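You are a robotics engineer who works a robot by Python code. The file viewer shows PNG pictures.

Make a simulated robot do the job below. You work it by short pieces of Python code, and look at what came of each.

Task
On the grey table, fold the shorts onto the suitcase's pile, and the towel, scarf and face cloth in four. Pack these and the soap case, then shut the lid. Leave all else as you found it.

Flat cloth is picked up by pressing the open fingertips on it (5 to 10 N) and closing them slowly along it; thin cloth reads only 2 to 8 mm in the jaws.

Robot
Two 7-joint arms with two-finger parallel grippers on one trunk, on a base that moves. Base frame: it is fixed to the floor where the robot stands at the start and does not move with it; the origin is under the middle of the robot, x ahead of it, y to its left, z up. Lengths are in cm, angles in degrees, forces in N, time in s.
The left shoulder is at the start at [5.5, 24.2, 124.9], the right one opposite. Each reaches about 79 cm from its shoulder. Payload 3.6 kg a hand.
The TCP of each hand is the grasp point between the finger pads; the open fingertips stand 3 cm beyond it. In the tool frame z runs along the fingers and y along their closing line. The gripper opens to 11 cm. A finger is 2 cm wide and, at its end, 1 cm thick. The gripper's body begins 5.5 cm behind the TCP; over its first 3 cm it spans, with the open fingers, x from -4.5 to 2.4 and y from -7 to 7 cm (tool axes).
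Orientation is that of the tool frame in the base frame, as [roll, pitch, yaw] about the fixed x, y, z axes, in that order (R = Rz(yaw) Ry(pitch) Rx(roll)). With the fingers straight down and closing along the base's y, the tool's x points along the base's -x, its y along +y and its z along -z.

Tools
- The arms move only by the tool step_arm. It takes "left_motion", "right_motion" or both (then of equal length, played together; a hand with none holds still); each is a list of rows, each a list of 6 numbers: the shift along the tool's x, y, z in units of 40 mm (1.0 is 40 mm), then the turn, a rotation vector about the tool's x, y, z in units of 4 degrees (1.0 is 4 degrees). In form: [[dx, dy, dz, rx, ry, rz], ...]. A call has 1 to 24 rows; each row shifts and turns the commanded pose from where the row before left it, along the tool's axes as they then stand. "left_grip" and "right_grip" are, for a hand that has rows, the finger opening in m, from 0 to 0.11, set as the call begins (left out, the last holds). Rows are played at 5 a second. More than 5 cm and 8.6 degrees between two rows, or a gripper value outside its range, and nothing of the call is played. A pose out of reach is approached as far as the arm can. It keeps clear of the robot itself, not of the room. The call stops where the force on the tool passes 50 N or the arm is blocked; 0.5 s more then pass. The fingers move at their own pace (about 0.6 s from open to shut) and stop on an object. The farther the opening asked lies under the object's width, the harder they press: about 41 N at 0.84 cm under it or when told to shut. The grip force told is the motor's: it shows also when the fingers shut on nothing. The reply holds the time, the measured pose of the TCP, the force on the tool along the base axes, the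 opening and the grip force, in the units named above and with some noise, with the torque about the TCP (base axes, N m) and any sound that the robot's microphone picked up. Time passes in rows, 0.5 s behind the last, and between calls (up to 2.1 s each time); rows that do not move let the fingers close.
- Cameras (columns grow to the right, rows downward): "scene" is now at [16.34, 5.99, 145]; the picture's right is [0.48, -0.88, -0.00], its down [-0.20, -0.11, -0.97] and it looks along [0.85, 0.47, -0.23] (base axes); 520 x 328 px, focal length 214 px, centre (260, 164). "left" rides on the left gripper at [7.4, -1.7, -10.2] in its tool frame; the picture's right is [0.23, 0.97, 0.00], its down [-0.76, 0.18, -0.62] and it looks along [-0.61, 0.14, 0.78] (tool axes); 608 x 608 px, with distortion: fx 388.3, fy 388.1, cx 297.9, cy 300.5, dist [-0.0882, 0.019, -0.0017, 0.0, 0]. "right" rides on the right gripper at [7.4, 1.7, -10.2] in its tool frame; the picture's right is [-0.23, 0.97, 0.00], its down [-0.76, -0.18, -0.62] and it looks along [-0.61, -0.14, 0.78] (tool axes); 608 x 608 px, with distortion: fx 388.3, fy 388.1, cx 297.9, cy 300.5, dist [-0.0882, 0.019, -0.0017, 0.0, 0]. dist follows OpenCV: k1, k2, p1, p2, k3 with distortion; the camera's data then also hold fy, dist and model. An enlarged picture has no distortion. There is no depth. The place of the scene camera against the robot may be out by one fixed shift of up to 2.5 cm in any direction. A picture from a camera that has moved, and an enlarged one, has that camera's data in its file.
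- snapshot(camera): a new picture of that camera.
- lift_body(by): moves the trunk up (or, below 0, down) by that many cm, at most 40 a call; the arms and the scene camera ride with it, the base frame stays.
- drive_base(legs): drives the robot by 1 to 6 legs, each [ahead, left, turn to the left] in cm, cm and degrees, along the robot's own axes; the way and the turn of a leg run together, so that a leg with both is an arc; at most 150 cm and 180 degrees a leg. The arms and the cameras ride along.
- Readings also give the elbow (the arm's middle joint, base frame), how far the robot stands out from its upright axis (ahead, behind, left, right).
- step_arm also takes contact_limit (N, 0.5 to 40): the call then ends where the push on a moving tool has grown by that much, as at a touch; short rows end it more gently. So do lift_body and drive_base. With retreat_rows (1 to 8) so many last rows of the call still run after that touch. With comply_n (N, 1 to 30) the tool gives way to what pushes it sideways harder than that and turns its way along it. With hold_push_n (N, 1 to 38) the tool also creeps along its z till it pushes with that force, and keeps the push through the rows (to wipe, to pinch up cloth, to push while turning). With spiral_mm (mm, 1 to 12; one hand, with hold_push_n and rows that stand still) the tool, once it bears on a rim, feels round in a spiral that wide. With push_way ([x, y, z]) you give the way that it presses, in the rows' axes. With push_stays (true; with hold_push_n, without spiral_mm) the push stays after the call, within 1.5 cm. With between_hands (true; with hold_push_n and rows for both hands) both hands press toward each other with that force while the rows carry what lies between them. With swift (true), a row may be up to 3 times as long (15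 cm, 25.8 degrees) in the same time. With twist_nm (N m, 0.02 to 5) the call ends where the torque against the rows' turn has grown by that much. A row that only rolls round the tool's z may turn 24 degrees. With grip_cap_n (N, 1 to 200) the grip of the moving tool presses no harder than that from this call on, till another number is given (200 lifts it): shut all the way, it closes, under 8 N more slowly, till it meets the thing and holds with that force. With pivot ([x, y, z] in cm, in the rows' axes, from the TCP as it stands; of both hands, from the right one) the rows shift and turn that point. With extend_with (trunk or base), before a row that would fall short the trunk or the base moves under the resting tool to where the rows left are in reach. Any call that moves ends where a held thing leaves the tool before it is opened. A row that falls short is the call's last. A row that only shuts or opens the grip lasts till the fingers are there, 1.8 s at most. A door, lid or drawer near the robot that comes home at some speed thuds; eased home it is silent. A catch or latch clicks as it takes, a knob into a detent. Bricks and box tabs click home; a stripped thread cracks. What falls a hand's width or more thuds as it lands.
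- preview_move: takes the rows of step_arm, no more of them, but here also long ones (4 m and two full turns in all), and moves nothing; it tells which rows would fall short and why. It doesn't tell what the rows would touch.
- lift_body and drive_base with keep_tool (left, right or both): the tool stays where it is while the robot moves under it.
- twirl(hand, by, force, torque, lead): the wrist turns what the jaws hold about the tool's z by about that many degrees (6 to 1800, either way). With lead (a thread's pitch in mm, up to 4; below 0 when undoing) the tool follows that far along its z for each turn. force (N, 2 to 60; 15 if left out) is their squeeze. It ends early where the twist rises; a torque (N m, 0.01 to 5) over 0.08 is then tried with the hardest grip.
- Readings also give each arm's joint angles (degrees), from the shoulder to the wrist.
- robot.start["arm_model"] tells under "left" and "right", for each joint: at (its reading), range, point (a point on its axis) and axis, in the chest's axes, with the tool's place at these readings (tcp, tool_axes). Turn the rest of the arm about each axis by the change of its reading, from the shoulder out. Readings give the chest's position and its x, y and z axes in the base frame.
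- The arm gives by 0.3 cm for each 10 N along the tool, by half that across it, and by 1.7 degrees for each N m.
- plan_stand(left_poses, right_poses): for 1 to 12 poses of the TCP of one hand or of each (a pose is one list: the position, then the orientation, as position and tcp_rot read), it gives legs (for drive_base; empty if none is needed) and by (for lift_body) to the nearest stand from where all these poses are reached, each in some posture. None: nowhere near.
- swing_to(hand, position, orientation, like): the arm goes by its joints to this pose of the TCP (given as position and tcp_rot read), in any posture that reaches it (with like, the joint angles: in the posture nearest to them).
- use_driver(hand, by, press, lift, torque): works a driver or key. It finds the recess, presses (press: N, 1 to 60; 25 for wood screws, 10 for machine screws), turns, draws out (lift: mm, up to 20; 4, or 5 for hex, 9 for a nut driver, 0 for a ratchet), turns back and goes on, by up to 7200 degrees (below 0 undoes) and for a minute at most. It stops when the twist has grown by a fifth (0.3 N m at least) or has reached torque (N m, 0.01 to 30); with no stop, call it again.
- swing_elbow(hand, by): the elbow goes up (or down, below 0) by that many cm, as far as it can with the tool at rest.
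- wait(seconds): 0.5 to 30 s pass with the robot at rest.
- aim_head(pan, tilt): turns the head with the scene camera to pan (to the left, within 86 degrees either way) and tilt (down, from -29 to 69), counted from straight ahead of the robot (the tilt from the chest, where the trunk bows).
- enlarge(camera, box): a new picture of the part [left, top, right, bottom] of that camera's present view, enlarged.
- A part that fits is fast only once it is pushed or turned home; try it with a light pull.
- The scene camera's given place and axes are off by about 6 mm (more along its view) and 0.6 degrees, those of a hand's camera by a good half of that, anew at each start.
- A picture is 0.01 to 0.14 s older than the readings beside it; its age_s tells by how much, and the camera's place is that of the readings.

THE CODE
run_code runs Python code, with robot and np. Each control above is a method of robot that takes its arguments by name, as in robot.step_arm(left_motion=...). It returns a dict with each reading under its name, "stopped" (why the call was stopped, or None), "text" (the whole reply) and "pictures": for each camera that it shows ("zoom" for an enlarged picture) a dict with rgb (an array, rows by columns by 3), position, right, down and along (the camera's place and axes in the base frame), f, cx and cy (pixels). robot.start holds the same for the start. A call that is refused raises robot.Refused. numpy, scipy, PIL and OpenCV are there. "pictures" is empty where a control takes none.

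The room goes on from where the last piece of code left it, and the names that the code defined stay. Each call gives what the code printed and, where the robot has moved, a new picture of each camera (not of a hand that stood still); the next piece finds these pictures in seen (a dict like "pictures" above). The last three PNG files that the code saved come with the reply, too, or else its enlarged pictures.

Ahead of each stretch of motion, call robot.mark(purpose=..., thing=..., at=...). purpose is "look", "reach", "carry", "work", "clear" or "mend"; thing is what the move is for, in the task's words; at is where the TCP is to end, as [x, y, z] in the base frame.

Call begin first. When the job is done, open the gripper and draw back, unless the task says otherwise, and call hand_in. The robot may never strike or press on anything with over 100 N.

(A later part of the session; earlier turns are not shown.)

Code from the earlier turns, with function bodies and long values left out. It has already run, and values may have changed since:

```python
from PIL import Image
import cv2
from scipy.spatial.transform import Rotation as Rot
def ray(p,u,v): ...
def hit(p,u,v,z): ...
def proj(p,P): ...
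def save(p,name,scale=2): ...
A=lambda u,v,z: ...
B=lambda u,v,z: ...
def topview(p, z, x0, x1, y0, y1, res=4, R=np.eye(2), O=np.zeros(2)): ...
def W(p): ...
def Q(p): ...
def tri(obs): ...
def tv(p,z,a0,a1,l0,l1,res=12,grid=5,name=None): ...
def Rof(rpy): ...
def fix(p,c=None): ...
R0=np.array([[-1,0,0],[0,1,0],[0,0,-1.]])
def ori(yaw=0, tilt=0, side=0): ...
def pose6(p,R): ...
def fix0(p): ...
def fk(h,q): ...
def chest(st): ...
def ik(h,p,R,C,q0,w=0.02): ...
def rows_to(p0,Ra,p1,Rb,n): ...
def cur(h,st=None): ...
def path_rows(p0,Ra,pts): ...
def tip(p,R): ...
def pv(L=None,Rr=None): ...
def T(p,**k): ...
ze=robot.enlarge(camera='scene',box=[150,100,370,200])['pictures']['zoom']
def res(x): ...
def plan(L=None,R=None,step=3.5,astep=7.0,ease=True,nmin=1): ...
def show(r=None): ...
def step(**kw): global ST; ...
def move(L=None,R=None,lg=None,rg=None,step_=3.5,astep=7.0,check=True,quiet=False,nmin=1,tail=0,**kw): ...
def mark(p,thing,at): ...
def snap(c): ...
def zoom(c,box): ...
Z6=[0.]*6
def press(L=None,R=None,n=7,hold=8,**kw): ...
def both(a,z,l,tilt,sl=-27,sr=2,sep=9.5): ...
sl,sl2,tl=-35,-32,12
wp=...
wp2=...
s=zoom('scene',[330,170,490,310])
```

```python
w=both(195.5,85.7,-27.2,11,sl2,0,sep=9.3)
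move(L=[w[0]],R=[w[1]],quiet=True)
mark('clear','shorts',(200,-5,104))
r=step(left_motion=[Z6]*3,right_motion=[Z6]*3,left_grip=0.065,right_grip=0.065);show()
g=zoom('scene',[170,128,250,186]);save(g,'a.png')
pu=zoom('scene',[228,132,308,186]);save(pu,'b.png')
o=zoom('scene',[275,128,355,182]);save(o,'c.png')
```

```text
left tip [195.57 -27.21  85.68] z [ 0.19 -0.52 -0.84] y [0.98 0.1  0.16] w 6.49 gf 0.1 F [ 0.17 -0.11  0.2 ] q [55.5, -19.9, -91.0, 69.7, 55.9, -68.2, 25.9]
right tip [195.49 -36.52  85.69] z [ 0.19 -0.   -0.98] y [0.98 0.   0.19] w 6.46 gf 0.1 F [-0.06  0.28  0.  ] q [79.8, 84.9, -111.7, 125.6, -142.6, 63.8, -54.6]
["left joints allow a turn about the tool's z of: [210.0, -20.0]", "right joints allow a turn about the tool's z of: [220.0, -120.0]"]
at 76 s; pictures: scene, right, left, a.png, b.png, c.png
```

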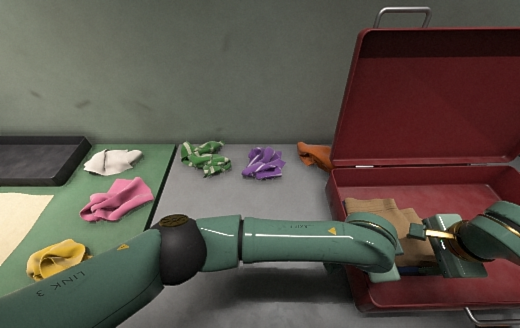

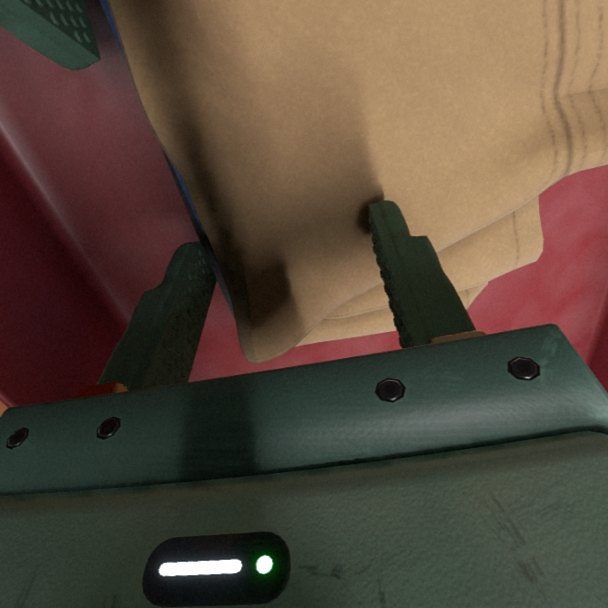

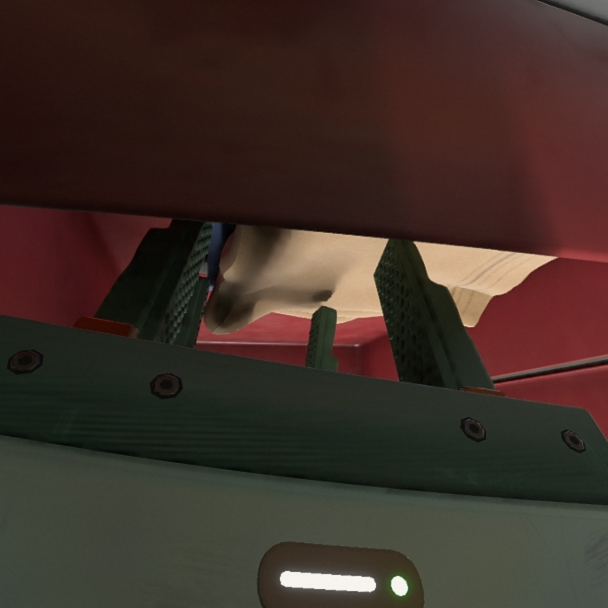

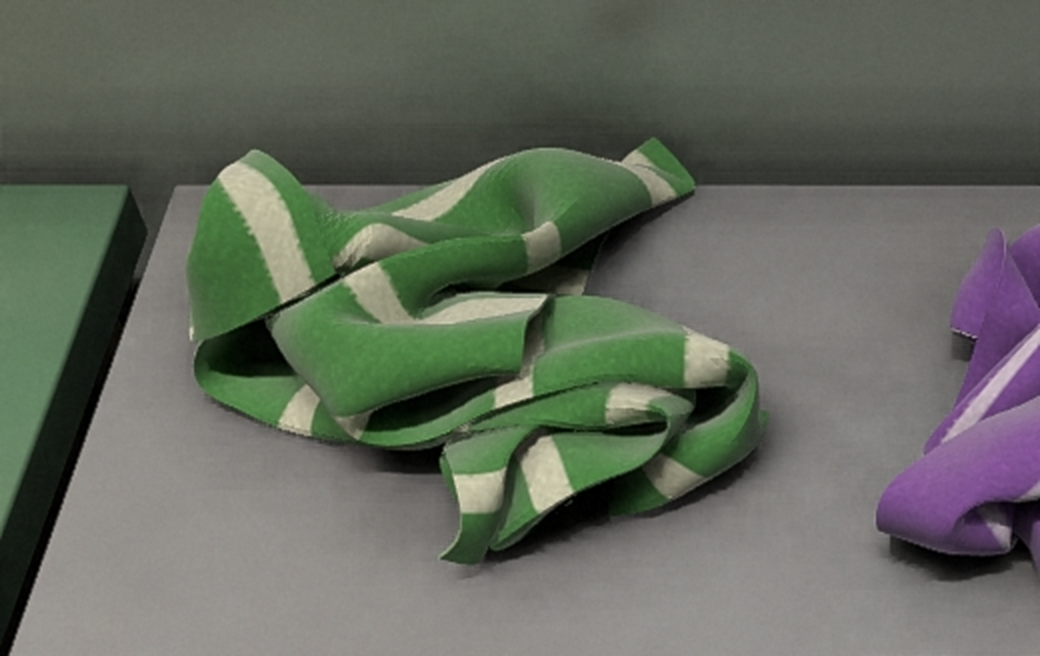

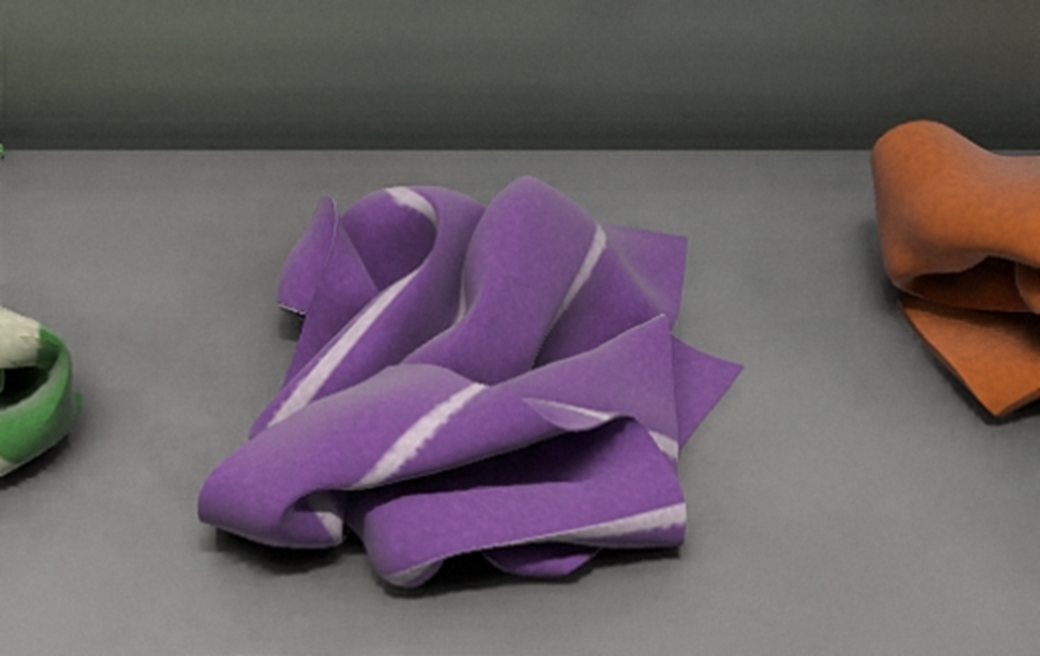

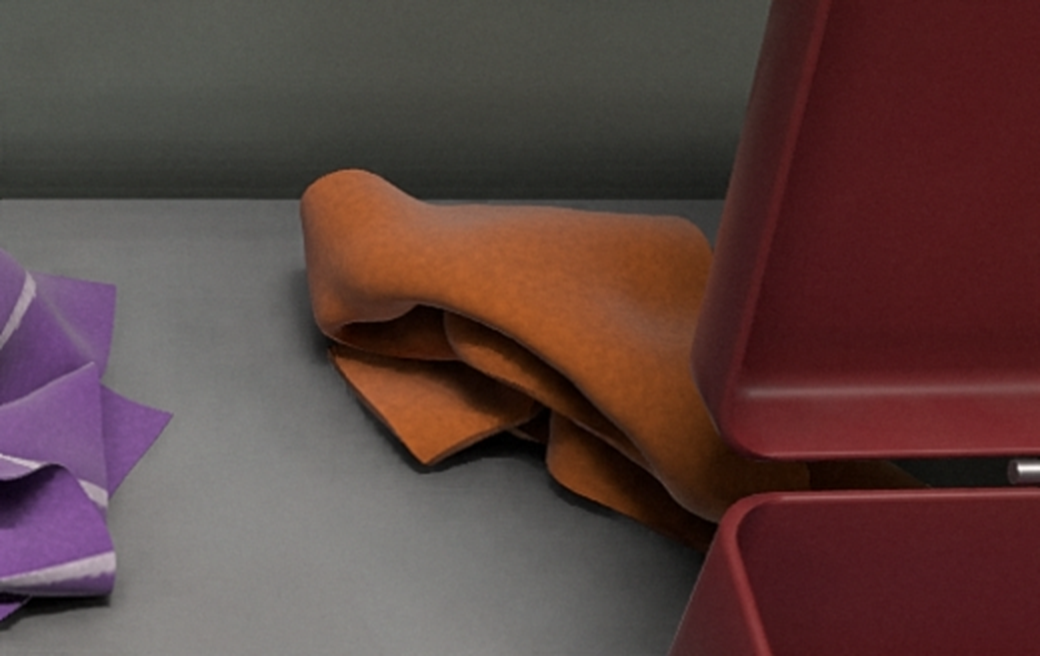

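```python
ZE=fix(ze)
for nm,o_ in dict(gnear=[(g,443/2,558/2),(ZE,205/2,408/2)],gnear2=[(g,480/2,562/2),(ZE,223/2,411/2)],gfar=[(g,655/2,138/2),(ZE,318/2,214/2)],gfar2=[(g,694/2,190/2),(ZE,333/2,238/2)],
  gmid=[(g,545/2,296/2),(ZE,258/2,284/2)],pR=[(pu,742/2,366/2),(ZE,664/2,331/2)],oN=[(o,425/2,464/2),(ZE,778/2,349/2)]).items():
    X,e=tri(o_);print(nm,Q(X),e,Q(hit(*o_[0],80.2)))
print('table back',Q(hit(pu,200,75,79.9)),Q(hit(g,175/2,186/2,79.9)))
s=zoom('scene',[170,128,350,190]);tv(s,81.5,210,240,-28,36,16,grid=2,name='t.png')
h=zoom('scene',[325,150,425,180]);save(h,'a.png');h=zoom('scene',[420,150,520,180]);save(h,'b.png')
```

```text
gnear [221.1   19.22  81.42] [0.01, 0.01] [222.01  19.63  80.2 ]
gnear2 [221.38  18.32  80.82] [0.02, 0.02] [221.86  18.5   80.2 ]
gfar [239.36  15.06  81.03] [0.15, 0.15] [240.19  15.41  80.2 ]
gfar2 [236.54  13.51  81.25] [0.03, 0.03] [237.61  13.79  80.2 ]
gmid [229.98  17.23  83.09] [0.02, 0.02] [232.7   18.14  80.2 ]
pR [229.99  -9.11  78.67] [0.02, 0.02] [228.67  -8.85  80.2 ]
oN [226.4  -15.85  80.66] [0.06, 0.06] [226.74 -16.02  80.2 ]
table back [238.1    1.23  79.9 ] [238.21  31.65  79.9 ]
at 76 s; pictures: t.png, a.png, b.png
```

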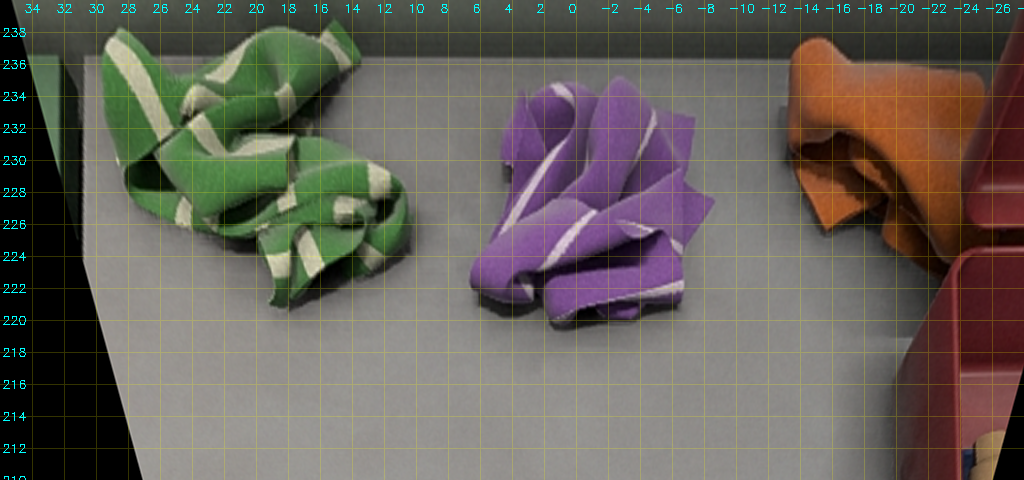

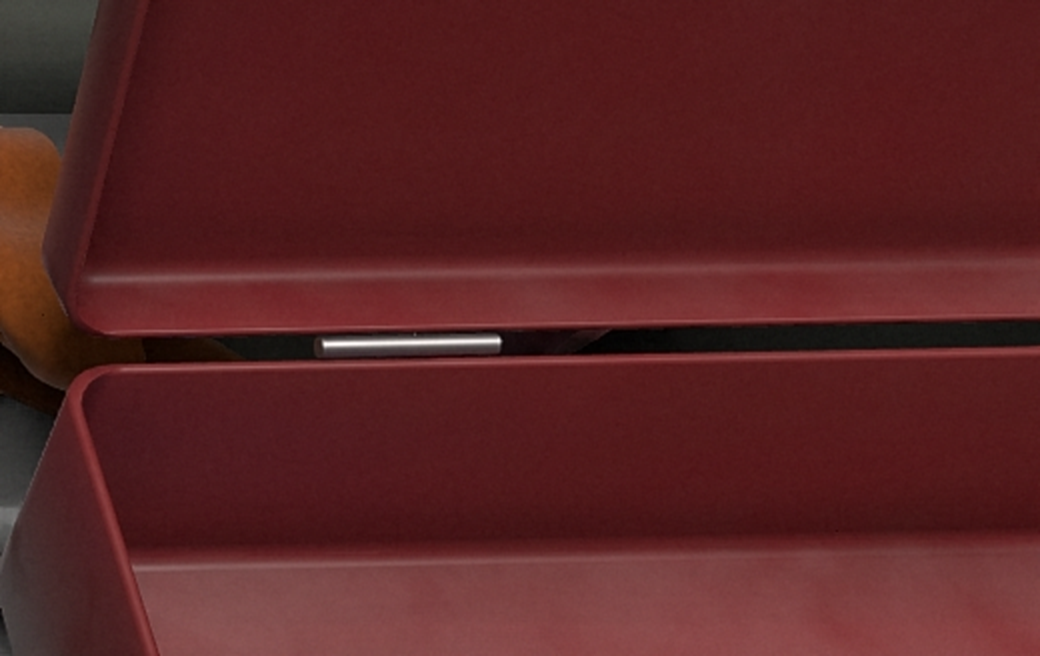

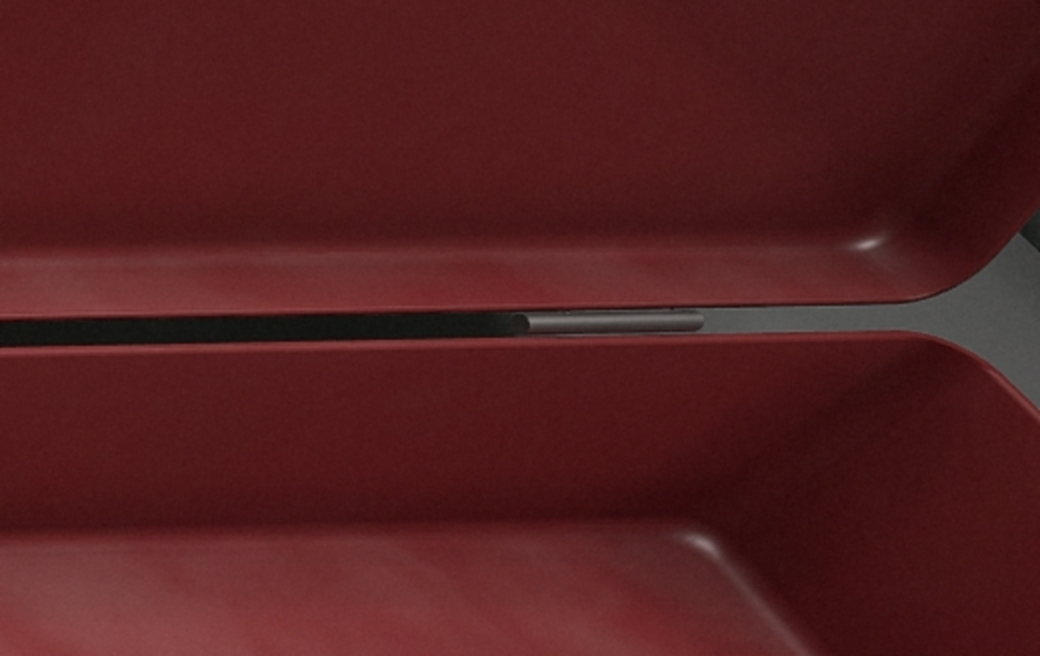

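```python
L=[T((195.5,-25,93),yaw=-90,side=-32,tilt=11),T((203,-2,98),yaw=-50,side=-15,tilt=18),T((217,18.5,87),tilt=35)]
Rr=[T((195.5,-36.5,93),yaw=-90,tilt=11),T((196,-35,99),yaw=-50,tilt=15,side=5),T((197,-28,102),yaw=0,tilt=25,side=15)]
mark('reach','towel',(215,18.5,89.5))
move(L=L,R=Rr,lg=5,rg=6)
lz=zoom('left',[150,100,470,380]);save(lz,'a.png',1)
s=zoom('scene',[330,170,490,310]);tv(s,84,182,222,-50,-15,18,grid=2,name='t.png');
```

```text
NOT MOVED: right hand would fall short: row 16, 17 (row 16: joint 4 at its end (1 is at the shoulder); short by 0.6 cm and 3.0 degrees; the last pose is in reach with the trunk moved by 5.0 cm; with extend_with the robot looks for a place from which the rows are in reach)
at 76 s; pictures: scene, a.png, t.png
```

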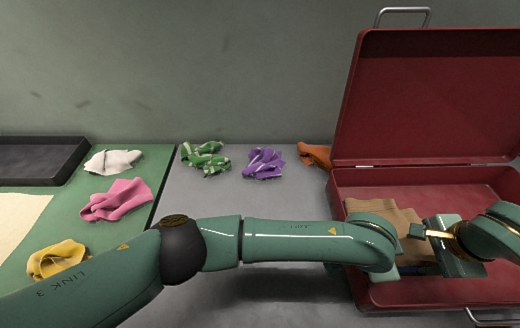

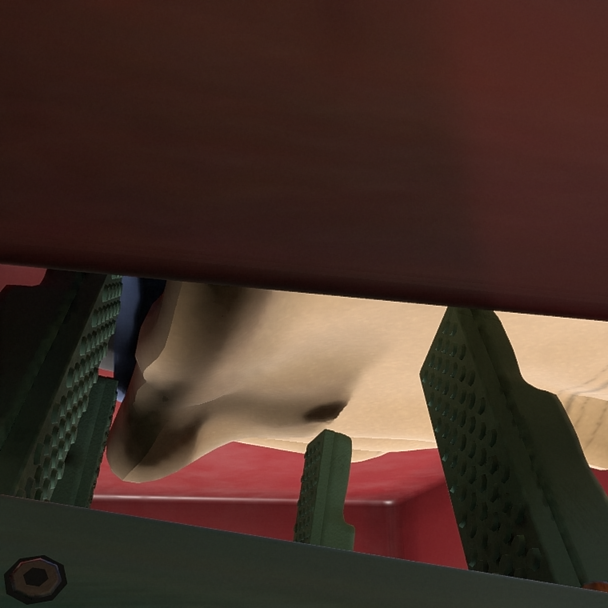

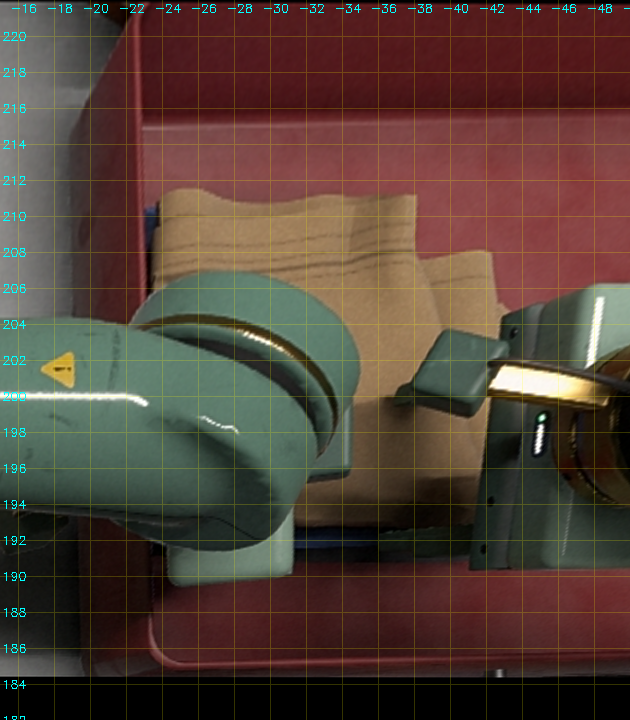

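```python
L=[T((195.5,-25,93),yaw=-90,side=-32,tilt=11),T((203,-2,98),yaw=-50,side=-15,tilt=18),T((217,18.5,87),tilt=35)]
Rr=[T((195.5,-36.5,93),yaw=-90,tilt=11),T((199,-34,98),yaw=-55,tilt=12,side=10),T((203,-26,100),yaw=-20,tilt=12,side=25)]
mark('reach','towel',(215,18.5,89.5))
if move(L=L,R=Rr):
    lz=zoom('left',[150,100,470,380]);save(lz,'a.png',1)
```

```text
left tip [216.94  18.55  86.86] z [ 0.58 -0.   -0.82] y [ 0.  1. -0.] w 6.49 gf 0.1 F [ 0.17 -0.11  0.6 ] q [52.9, 36.0, -71.7, 101.4, 48.5, -85.1, 90.7]
right tip [203.1  -26.04  99.96] z [ 0.21  0.41 -0.89] y [0.33 0.82 0.46] w 6.46 gf 0.0 F [ 0.11  0.17 -0.1 ] q [92.4, 80.3, -97.7, 122.6, -102.8, 65.4, -136.7]
["left joints allow a turn about the tool's z of: [300.0, -130.0]", "right joints allow a turn about the tool's z of: [310.0, -30.0]"]
at 80 s; pictures: scene, right, left, a.png
```

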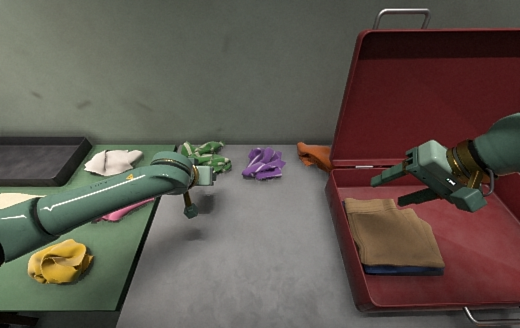

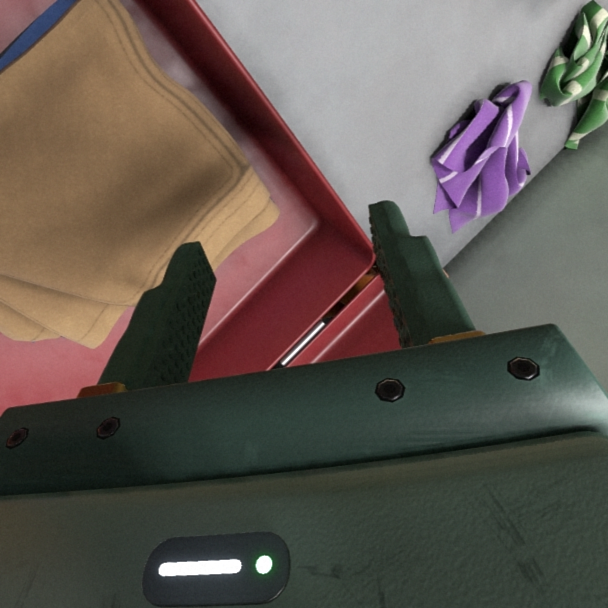

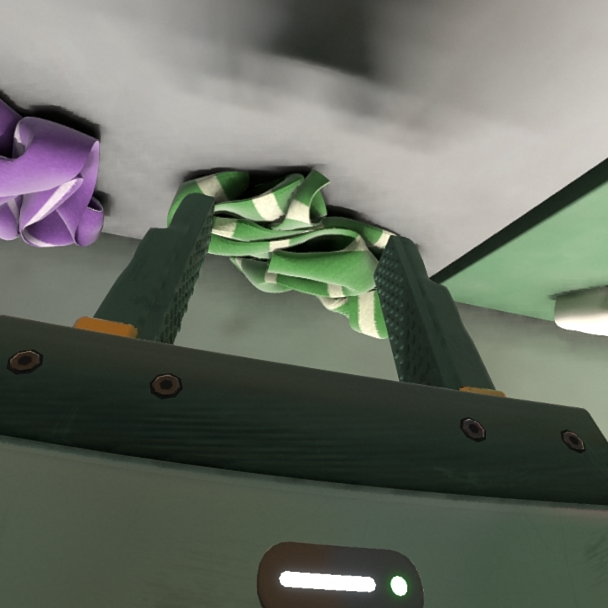

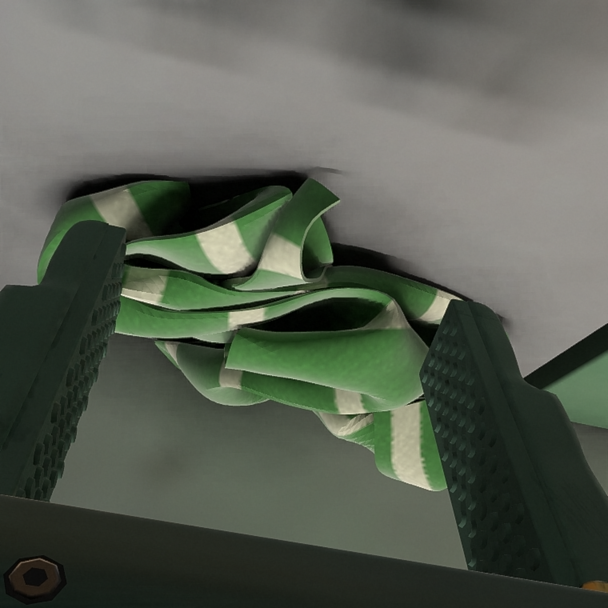

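```python
def upright(p,name=None,size=1000):
    # re-render a hand-camera picture with world-up at the top
    al=np.array(p['along']);rt=np.cross(al,[0,0,1.]);rt/=np.linalg.norm(rt);dn=np.cross(al,rt)
    h,w=p['rgb'].shape[:2];c=ray(p,w/2,h/2);c/=np.linalg.norm(c)
    rt=np.cross(c,[0,0,1.]);rt/=np.linalg.norm(rt);dn=np.cross(c,rt)
    f=p['f']*size/w
    q=dict(position=p['position'],right=rt,down=dn,along=c,f=f,cx=size/2,cy=size/2)
    U,V=np.meshgrid(np.arange(size)+.5,np.arange(size)+.5)
    d=c+((U-size/2)/f)[...,None]*rt+((V-size/2)/f)[...,None]*dn
    z=d@np.array(p['along']);x=d@np.array(p['right'])/z;y=d@np.array(p['down'])/z
    if p.get('dist') is not None:
        k1,k2,p1,p2,k3=p['dist']; r2=x*x+y*y; s=1+k1*r2+k2*r2*r2+k3*r2**3
        x,y=x*s+2*p1*x*y+p2*(r2+2*x*x), y*s+p1*(r2+2*y*y)+2*p2*x*y
    q['rgb']=cv2.remap(p['rgb'],(p['cx']+p['f']*x-.5).astype(np.float32),(p['cy']+p.get('fy',p['f'])*y-.5).astype(np.float32),cv2.INTER_CUBIC)
    if name:Image.fromarray(q['rgb']).save(name)
    return q
lu=upright(zoom('left',[200,130,400,330]),'a.png')
g2=zoom('scene',[185,145,245,185]);save(g2,'b.png')
```

```text
at 80 s; pictures: a.png, b.png
```

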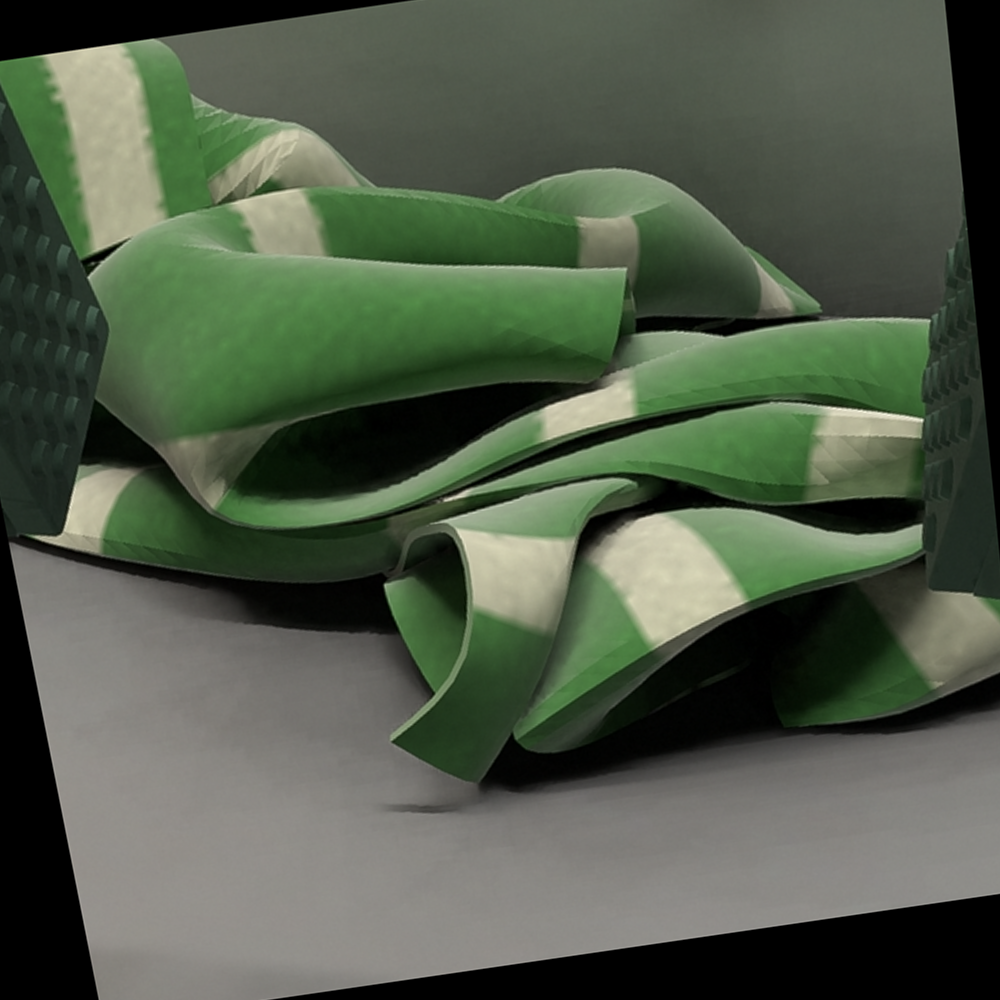

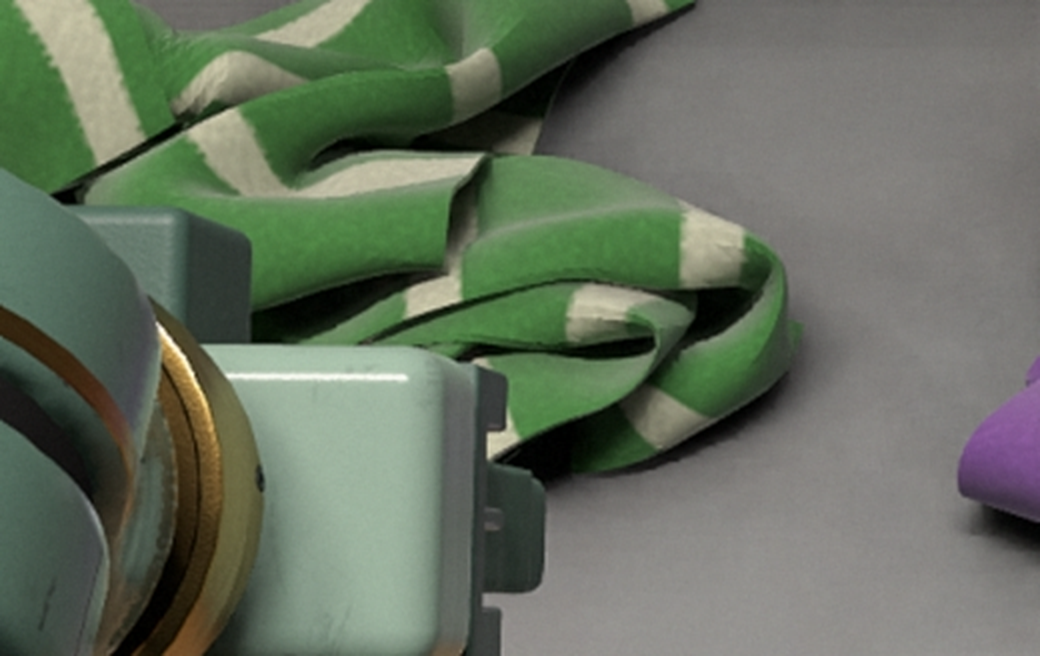

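```python
for nm,o_ in dict(corner=[(g,440/2,557/2),(lu,391,740)],curl=[(g,478/2,563/2),(lu,478,782)],pleat=[(g,492/2,547/2),(lu,515,738)],top=[(g,447/2,447/2),(lu,440,524)],stripeL=[(g,461/2,513/2),(lu,472,608)],stripeR=[(g,503/2,512/2),(lu,554,628)],
   under=[(g,441/2,455/2),(lu,386,583)]).items():
    X,e=tri(o_);print(nm,Q(X),e)
```

```text
corner [220.85  19.4   81.9 ] [0.24, 0.24]
curl [221.26  18.5   81.1 ] [0.23, 0.23]
pleat [221.55  18.09  81.52] [0.26, 0.26]
top [224.02  19.39  83.  ] [0.11, 0.11]
stripeL [221.31  18.56  83.37] [0.22, 0.22]
stripeR [221.87  17.64  82.78] [0.32, 0.32]
under [224.93  20.14  81.57] [0.23, 0.23]
at 80 s; pictures: none, as the robot has not moved
```

```python
def ori2(yaw=0,tilt=0,roll=0):
    # yaw about vertical, then lean forward about the closing axis, then roll about the fingers
    return Rot.from_euler('z',yaw,degrees=True).as_matrix()@Rot.from_euler('y',-tilt,degrees=True).as_matrix()@R0@Rot.from_euler('z',roll,degrees=True).as_matrix()
def T2(p,yaw=0,tilt=0,roll=0,back=0):
    R=ori2(yaw,tilt,roll);return (tip(np.array(p,float)-back*R[:,2],R),R)
mark('reach','towel',(219.7,20.2,83.7))
move(L=[T2((221.2,18.8,81.6),-40,45,back=4),T2((221.2,18.8,81.6),-40,45)],lg=3.0,step_=2)
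lu2=upright(zoom('left',[200,130,400,330]),'a.png',800)
```

```text
left tip [221.2   18.77  81.58] z [ 0.54 -0.45 -0.71] y [ 0.64  0.77 -0.  ] w 2.96 gf 0.1 F [ 0.22 -0.03  0.2 ] q [60.1, 40.3, -87.3, 78.6, 66.0, -23.8, 14.4]
right tip [203.08 -26.02  99.98] z [ 0.21  0.41 -0.89] y [0.33 0.82 0.46] w 6.46 gf 0.2 F [-0.03  0.14 -0.3 ] q [92.4, 80.4, -97.7, 122.7, -102.8, 65.4, -136.6]
["left joints allow a turn about the tool's z of: [340.0, -200.0]"]
at 82 s; pictures: scene, left, a.png
```

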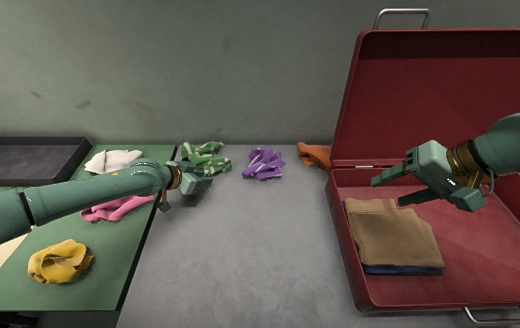

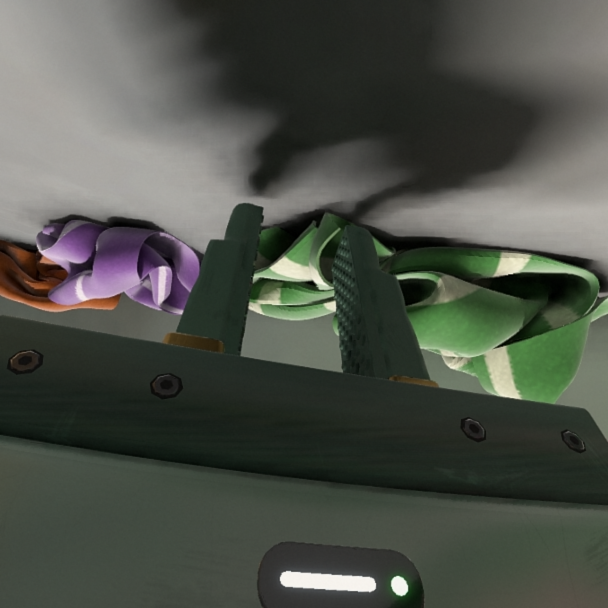

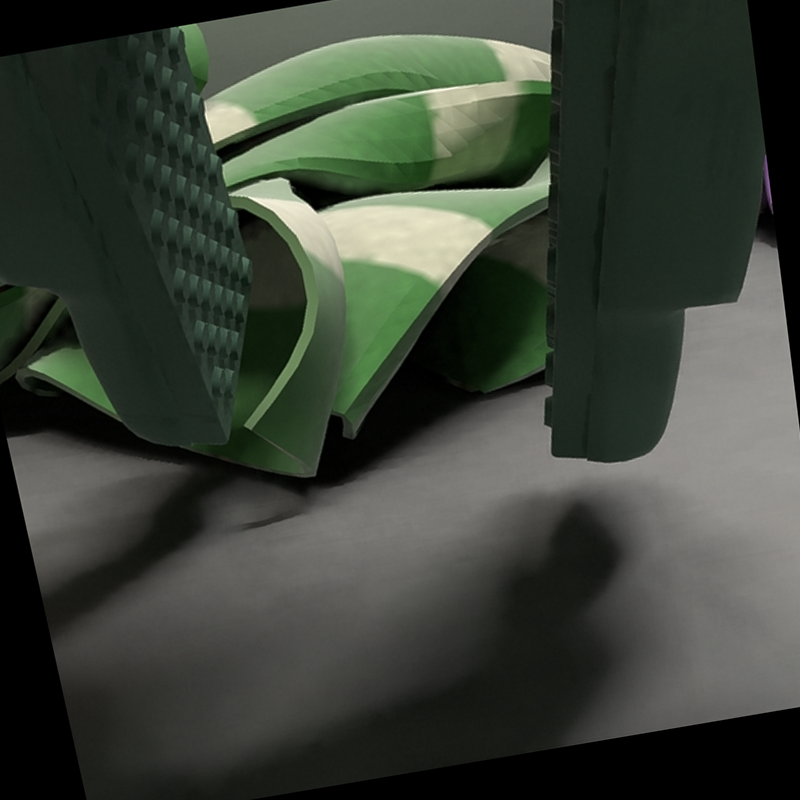

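```python
def intool(h,X):
    p,R=cur(h);return R.T@(np.array(X)-p)
for nm,o_ in dict(corner=[(g,440/2,557/2),(lu,391,740),(lu2,247,428)],curl=[(g,478/2,563/2),(lu,478,782),(lu2,313,476)],pleat=[(g,492/2,547/2),(lu,515,738),(lu2,338,416)],stripeL=[(g,461/2,513/2),(lu,472,608),(lu2,314,281)]).items():
    X,e=tri(o_);X2,e2=tri(o_[1:]);print(nm,Q(X),e,intool('left',Q(X)),intool('left',Q(X2)),e2)
```

```text
corner [221.53  19.67  81.4 ] [0.41, 0.14, 0.28] [0.35 0.9  2.9 ] [0.24 1.12 2.91] [0.06, 0.06]
curl [221.92  18.73  80.6 ] [0.4, 0.14, 0.26] [0.28 0.43 4.09] [0.16 0.65 4.14] [0.05, 0.05]
pleat [222.13  18.29  81.11] [0.42, 0.16, 0.27] [-0.39  0.22  4.05] [-0.5   0.44  4.05] [0.05, 0.05]
stripeL [221.98  18.77  82.81] [0.32, 0.25, 0.12] [-1.3   0.48  2.55] [-1.41  0.68  2.6 ] [0.1, 0.1]
at 82 s; pictures: none, as the robot has not moved
```

```python
p,R=cur('left');move(L=[(p+R@np.array([-0.4,0.6,1.2]),R)],quiet=True)
mark('work','towel',p)
r=step(left_motion=[Z6]*2,left_grip=0,grip_cap_n=40);show()
lu2=upright(zoom('left',[200,130,400,330]),'a.png',800)
```

```text
left tip [222.47  18.51  81.04] z [ 0.54 -0.46 -0.71] y [ 0.64  0.77 -0.  ] w 0.24 gf 40.6 F [0.47 0.17 0.4 ] q [62.0, 37.7, -89.9, 73.5, 73.1, -21.4, 7.2]
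right tip [203.08 -26.03  99.98] z [ 0.21  0.41 -0.89] y [0.33 0.82 0.46] w 6.46 gf 0.1 F [ 0.11  0.17 -0.2 ] q [92.4, 80.4, -97.7, 122.7, -102.8, 65.4, -136.6]
["left joints allow a turn about the tool's z of: [350.0, -180.0]"]
at 83 s; pictures: scene, left, a.png
```

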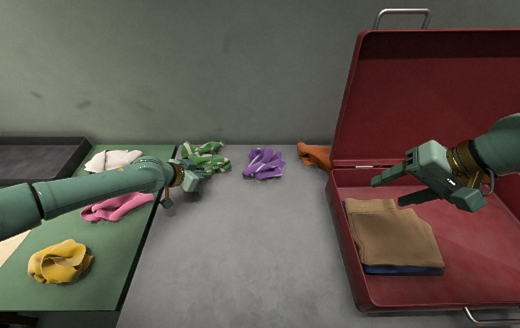

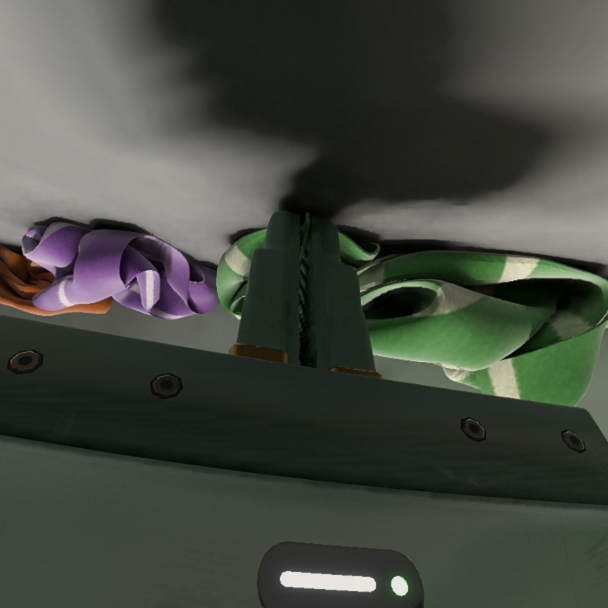

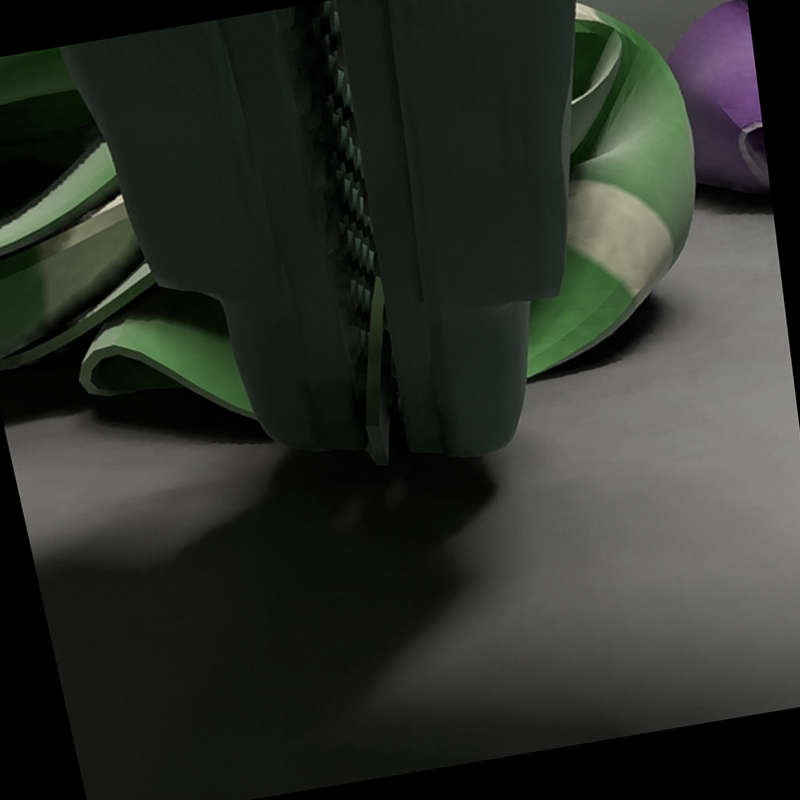

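```python
mark('work','towel',(209,14,129))
move(L=[T2((220,18,90),-40,47),T2((215,16,108),-42,55),T2((211,12,128),-45,65)],step_=3)
s=zoom('scene',[130,40,390,260]);save(s,'a.png')
```

```text
left tip [211.02  11.81 127.99] z [ 0.65 -0.63 -0.43] y [0.7  0.71 0.  ] w 0.24 gf 41.1 F [ 0.11  0.17 -0.1 ] q [98.7, 56.5, -66.1, 127.7, 90.8, -62.8, 53.0]
right tip [203.07 -26.    99.98] z [ 0.21  0.41 -0.89] y [0.33 0.82 0.46] w 6.46 gf 0.1 F [ 0.25  0.56 -0.3 ] q [98.1, 80.4, -103.3, 122.9, -101.8, 64.7, -136.4]
["left joints allow a turn about the tool's z of: [220.0, -120.0]"]
at 88 s; pictures: scene, left, a.png
```

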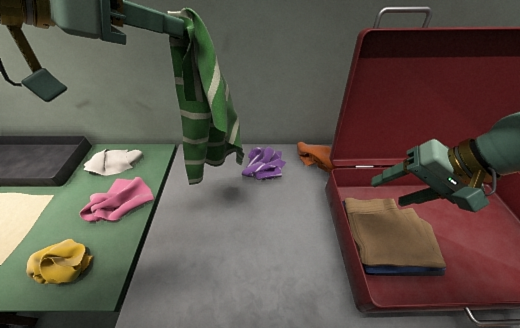

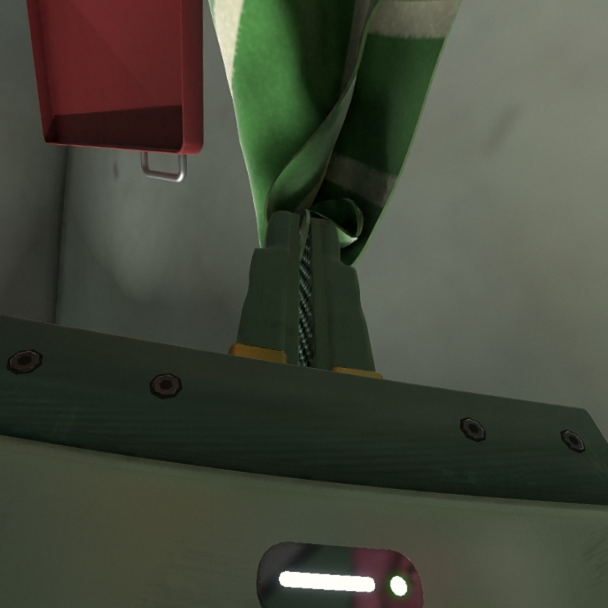

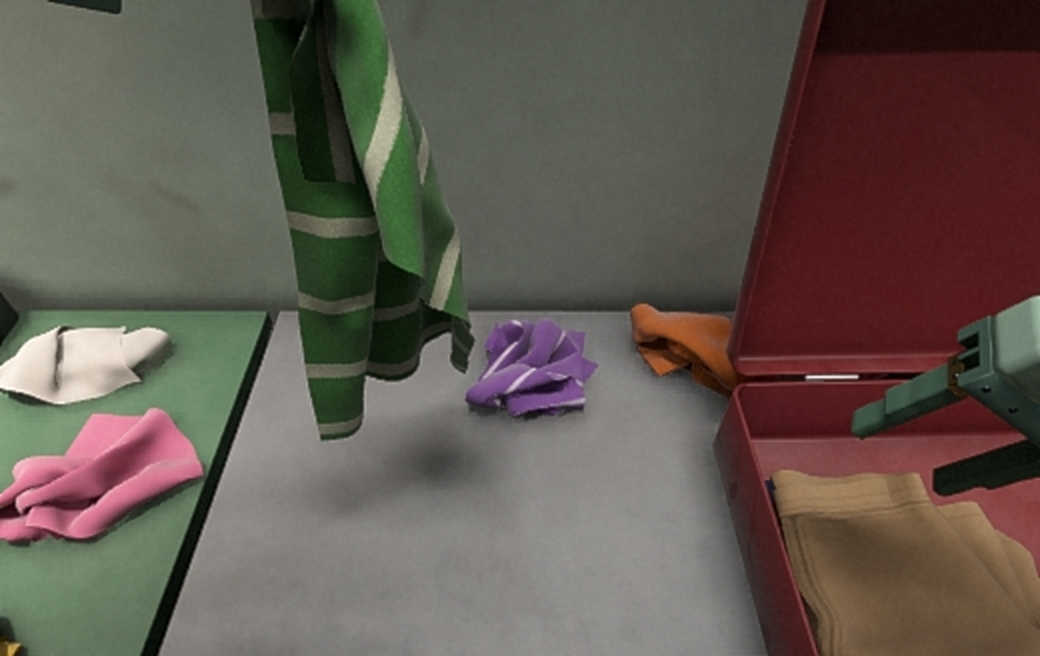

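```python
s1=zoom('scene',[140,0,280,100]);save(s1,'a.png')
s2=zoom('scene',[140,90,280,190]);save(s2,'b.png')
l1=upright(snap('left'),'c.png',900)
```

```text
at 91 s; pictures: a.png, b.png, c.png
```

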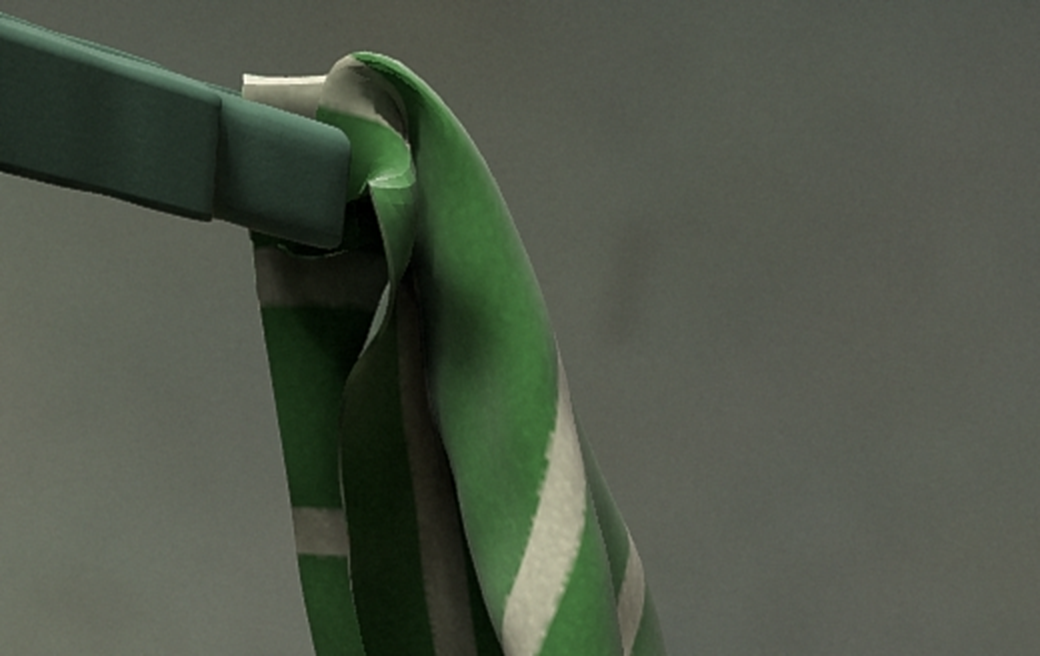

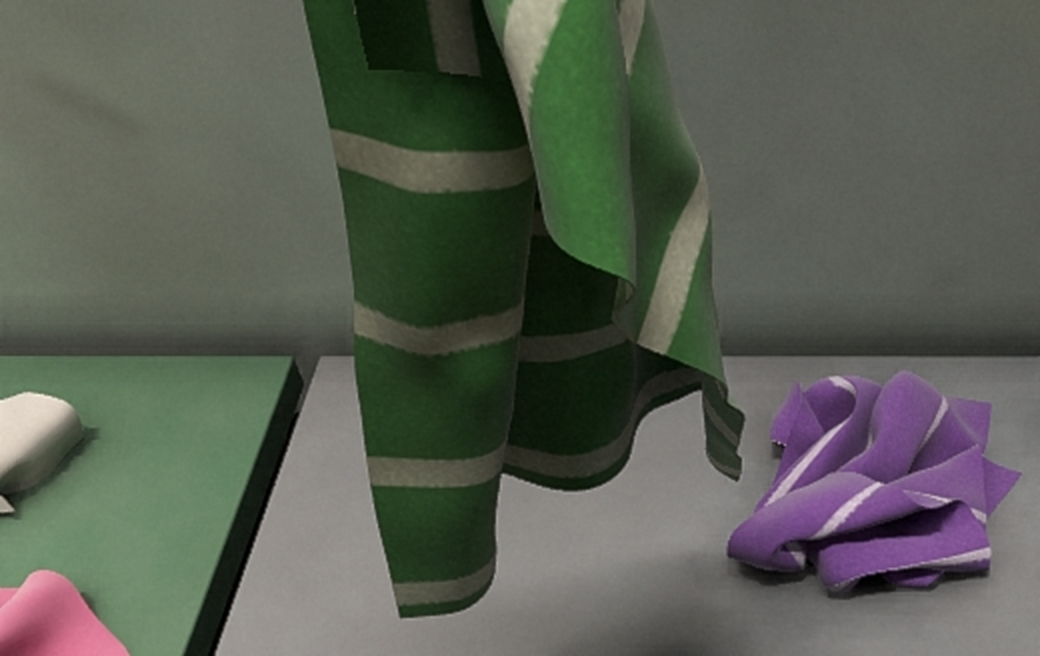

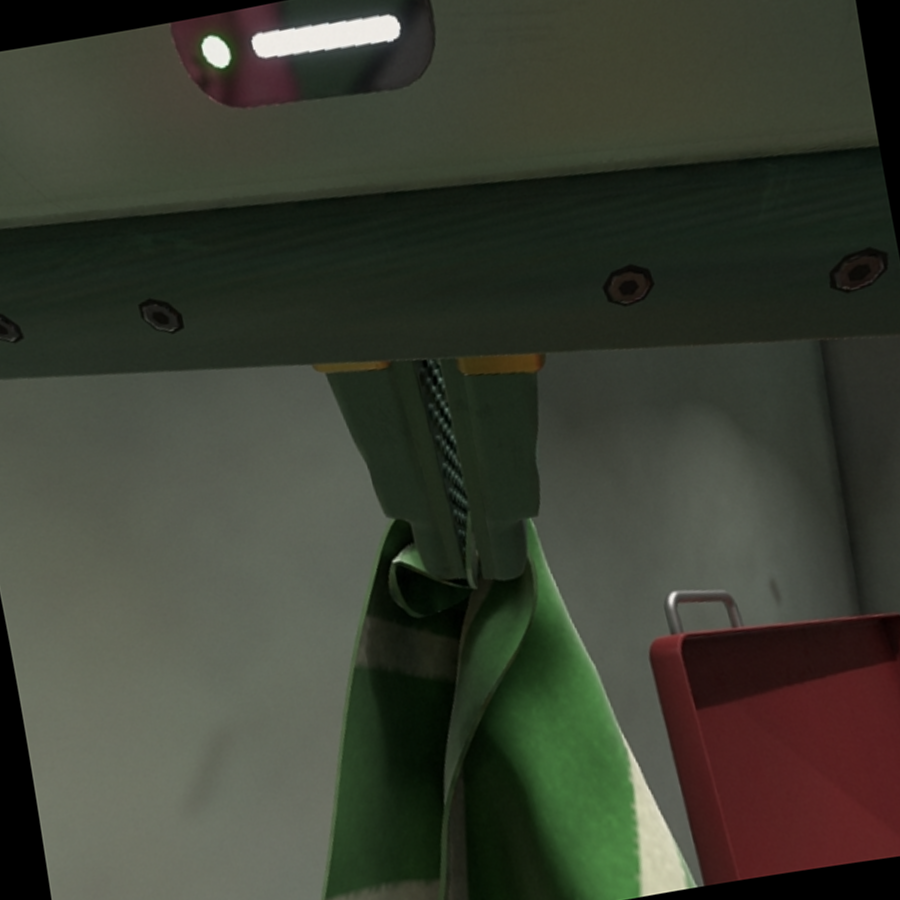

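```python
def hita(p,u,v,a):
    d=Q(ray(p,u,v));o=Q(p['position']);return o+d*(a-o[0])/d[0]
print(Q(s2['position']))
for nm,(u,v) in dict(B=(368,70),C=(400,617),D=(740,478)).items():
    print(nm,[hita(s2,u/2,v/2,a) for a in (207,210,213,216)])
print([hita(s1,u/2,v/2,210.5)[2].round(1) for u,v in [(243,90),(260,277),(293,530)]],[hita(s2,u/2,v/2,210.5)[2].round(1) for u,v in [(333,148),(356,318),(370,470),(396,595)]])
rs=snap('right');upright(rs,'c.png',900);
```

```text
[178.51   0.35 137.7 ]
B [array([207.  ,  11.52, 119.32]), array([210.  ,  12.69, 117.38]), array([213.  ,  13.87, 115.45]), array([216.  ,  15.04, 113.51])]
C [array([207.  ,  16.15,  97.49]), array([210.  ,  17.81,  93.26]), array([213.  ,  19.48,  89.03]), array([216.  ,  21.14,  84.79])]
D [array([207.  ,   3.8 , 104.85]), array([210.  ,   4.17, 101.39]), array([213.  ,   4.53,  97.93]), array([216.  ,   4.89,  94.47])]
[np.float64(129.6), np.float64(126.3), np.float64(120.6)] [np.float64(114.6), np.float64(108.4), np.float64(101.3), np.float64(94.0)]
at 91 s; pictures: c.png
```

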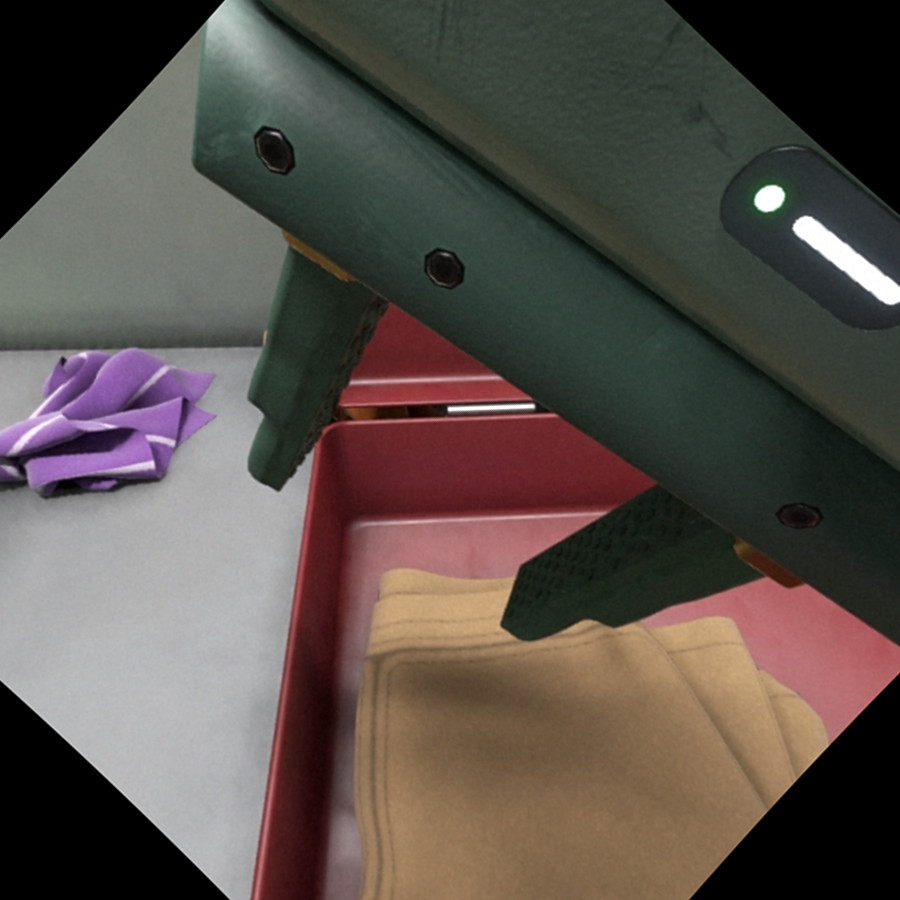

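```python
L=[T((209,15,128),yaw=-90,side=-10)]
for sd,yw in((70,0),(60,0),(70,-20)):
    Rz=Rot.from_euler('z',yw,degrees=True).as_matrix()@ori(yaw=-90,side=sd)
    Rr=[(tip((206,-9,98),Rz),Rz)]
    print(sd,yw,pv(L,Rr))
```

```text
70 0 every row is in reach
60 0 every row is in reach
70 -20 every row is in reach
at 91 s; pictures: scene
```

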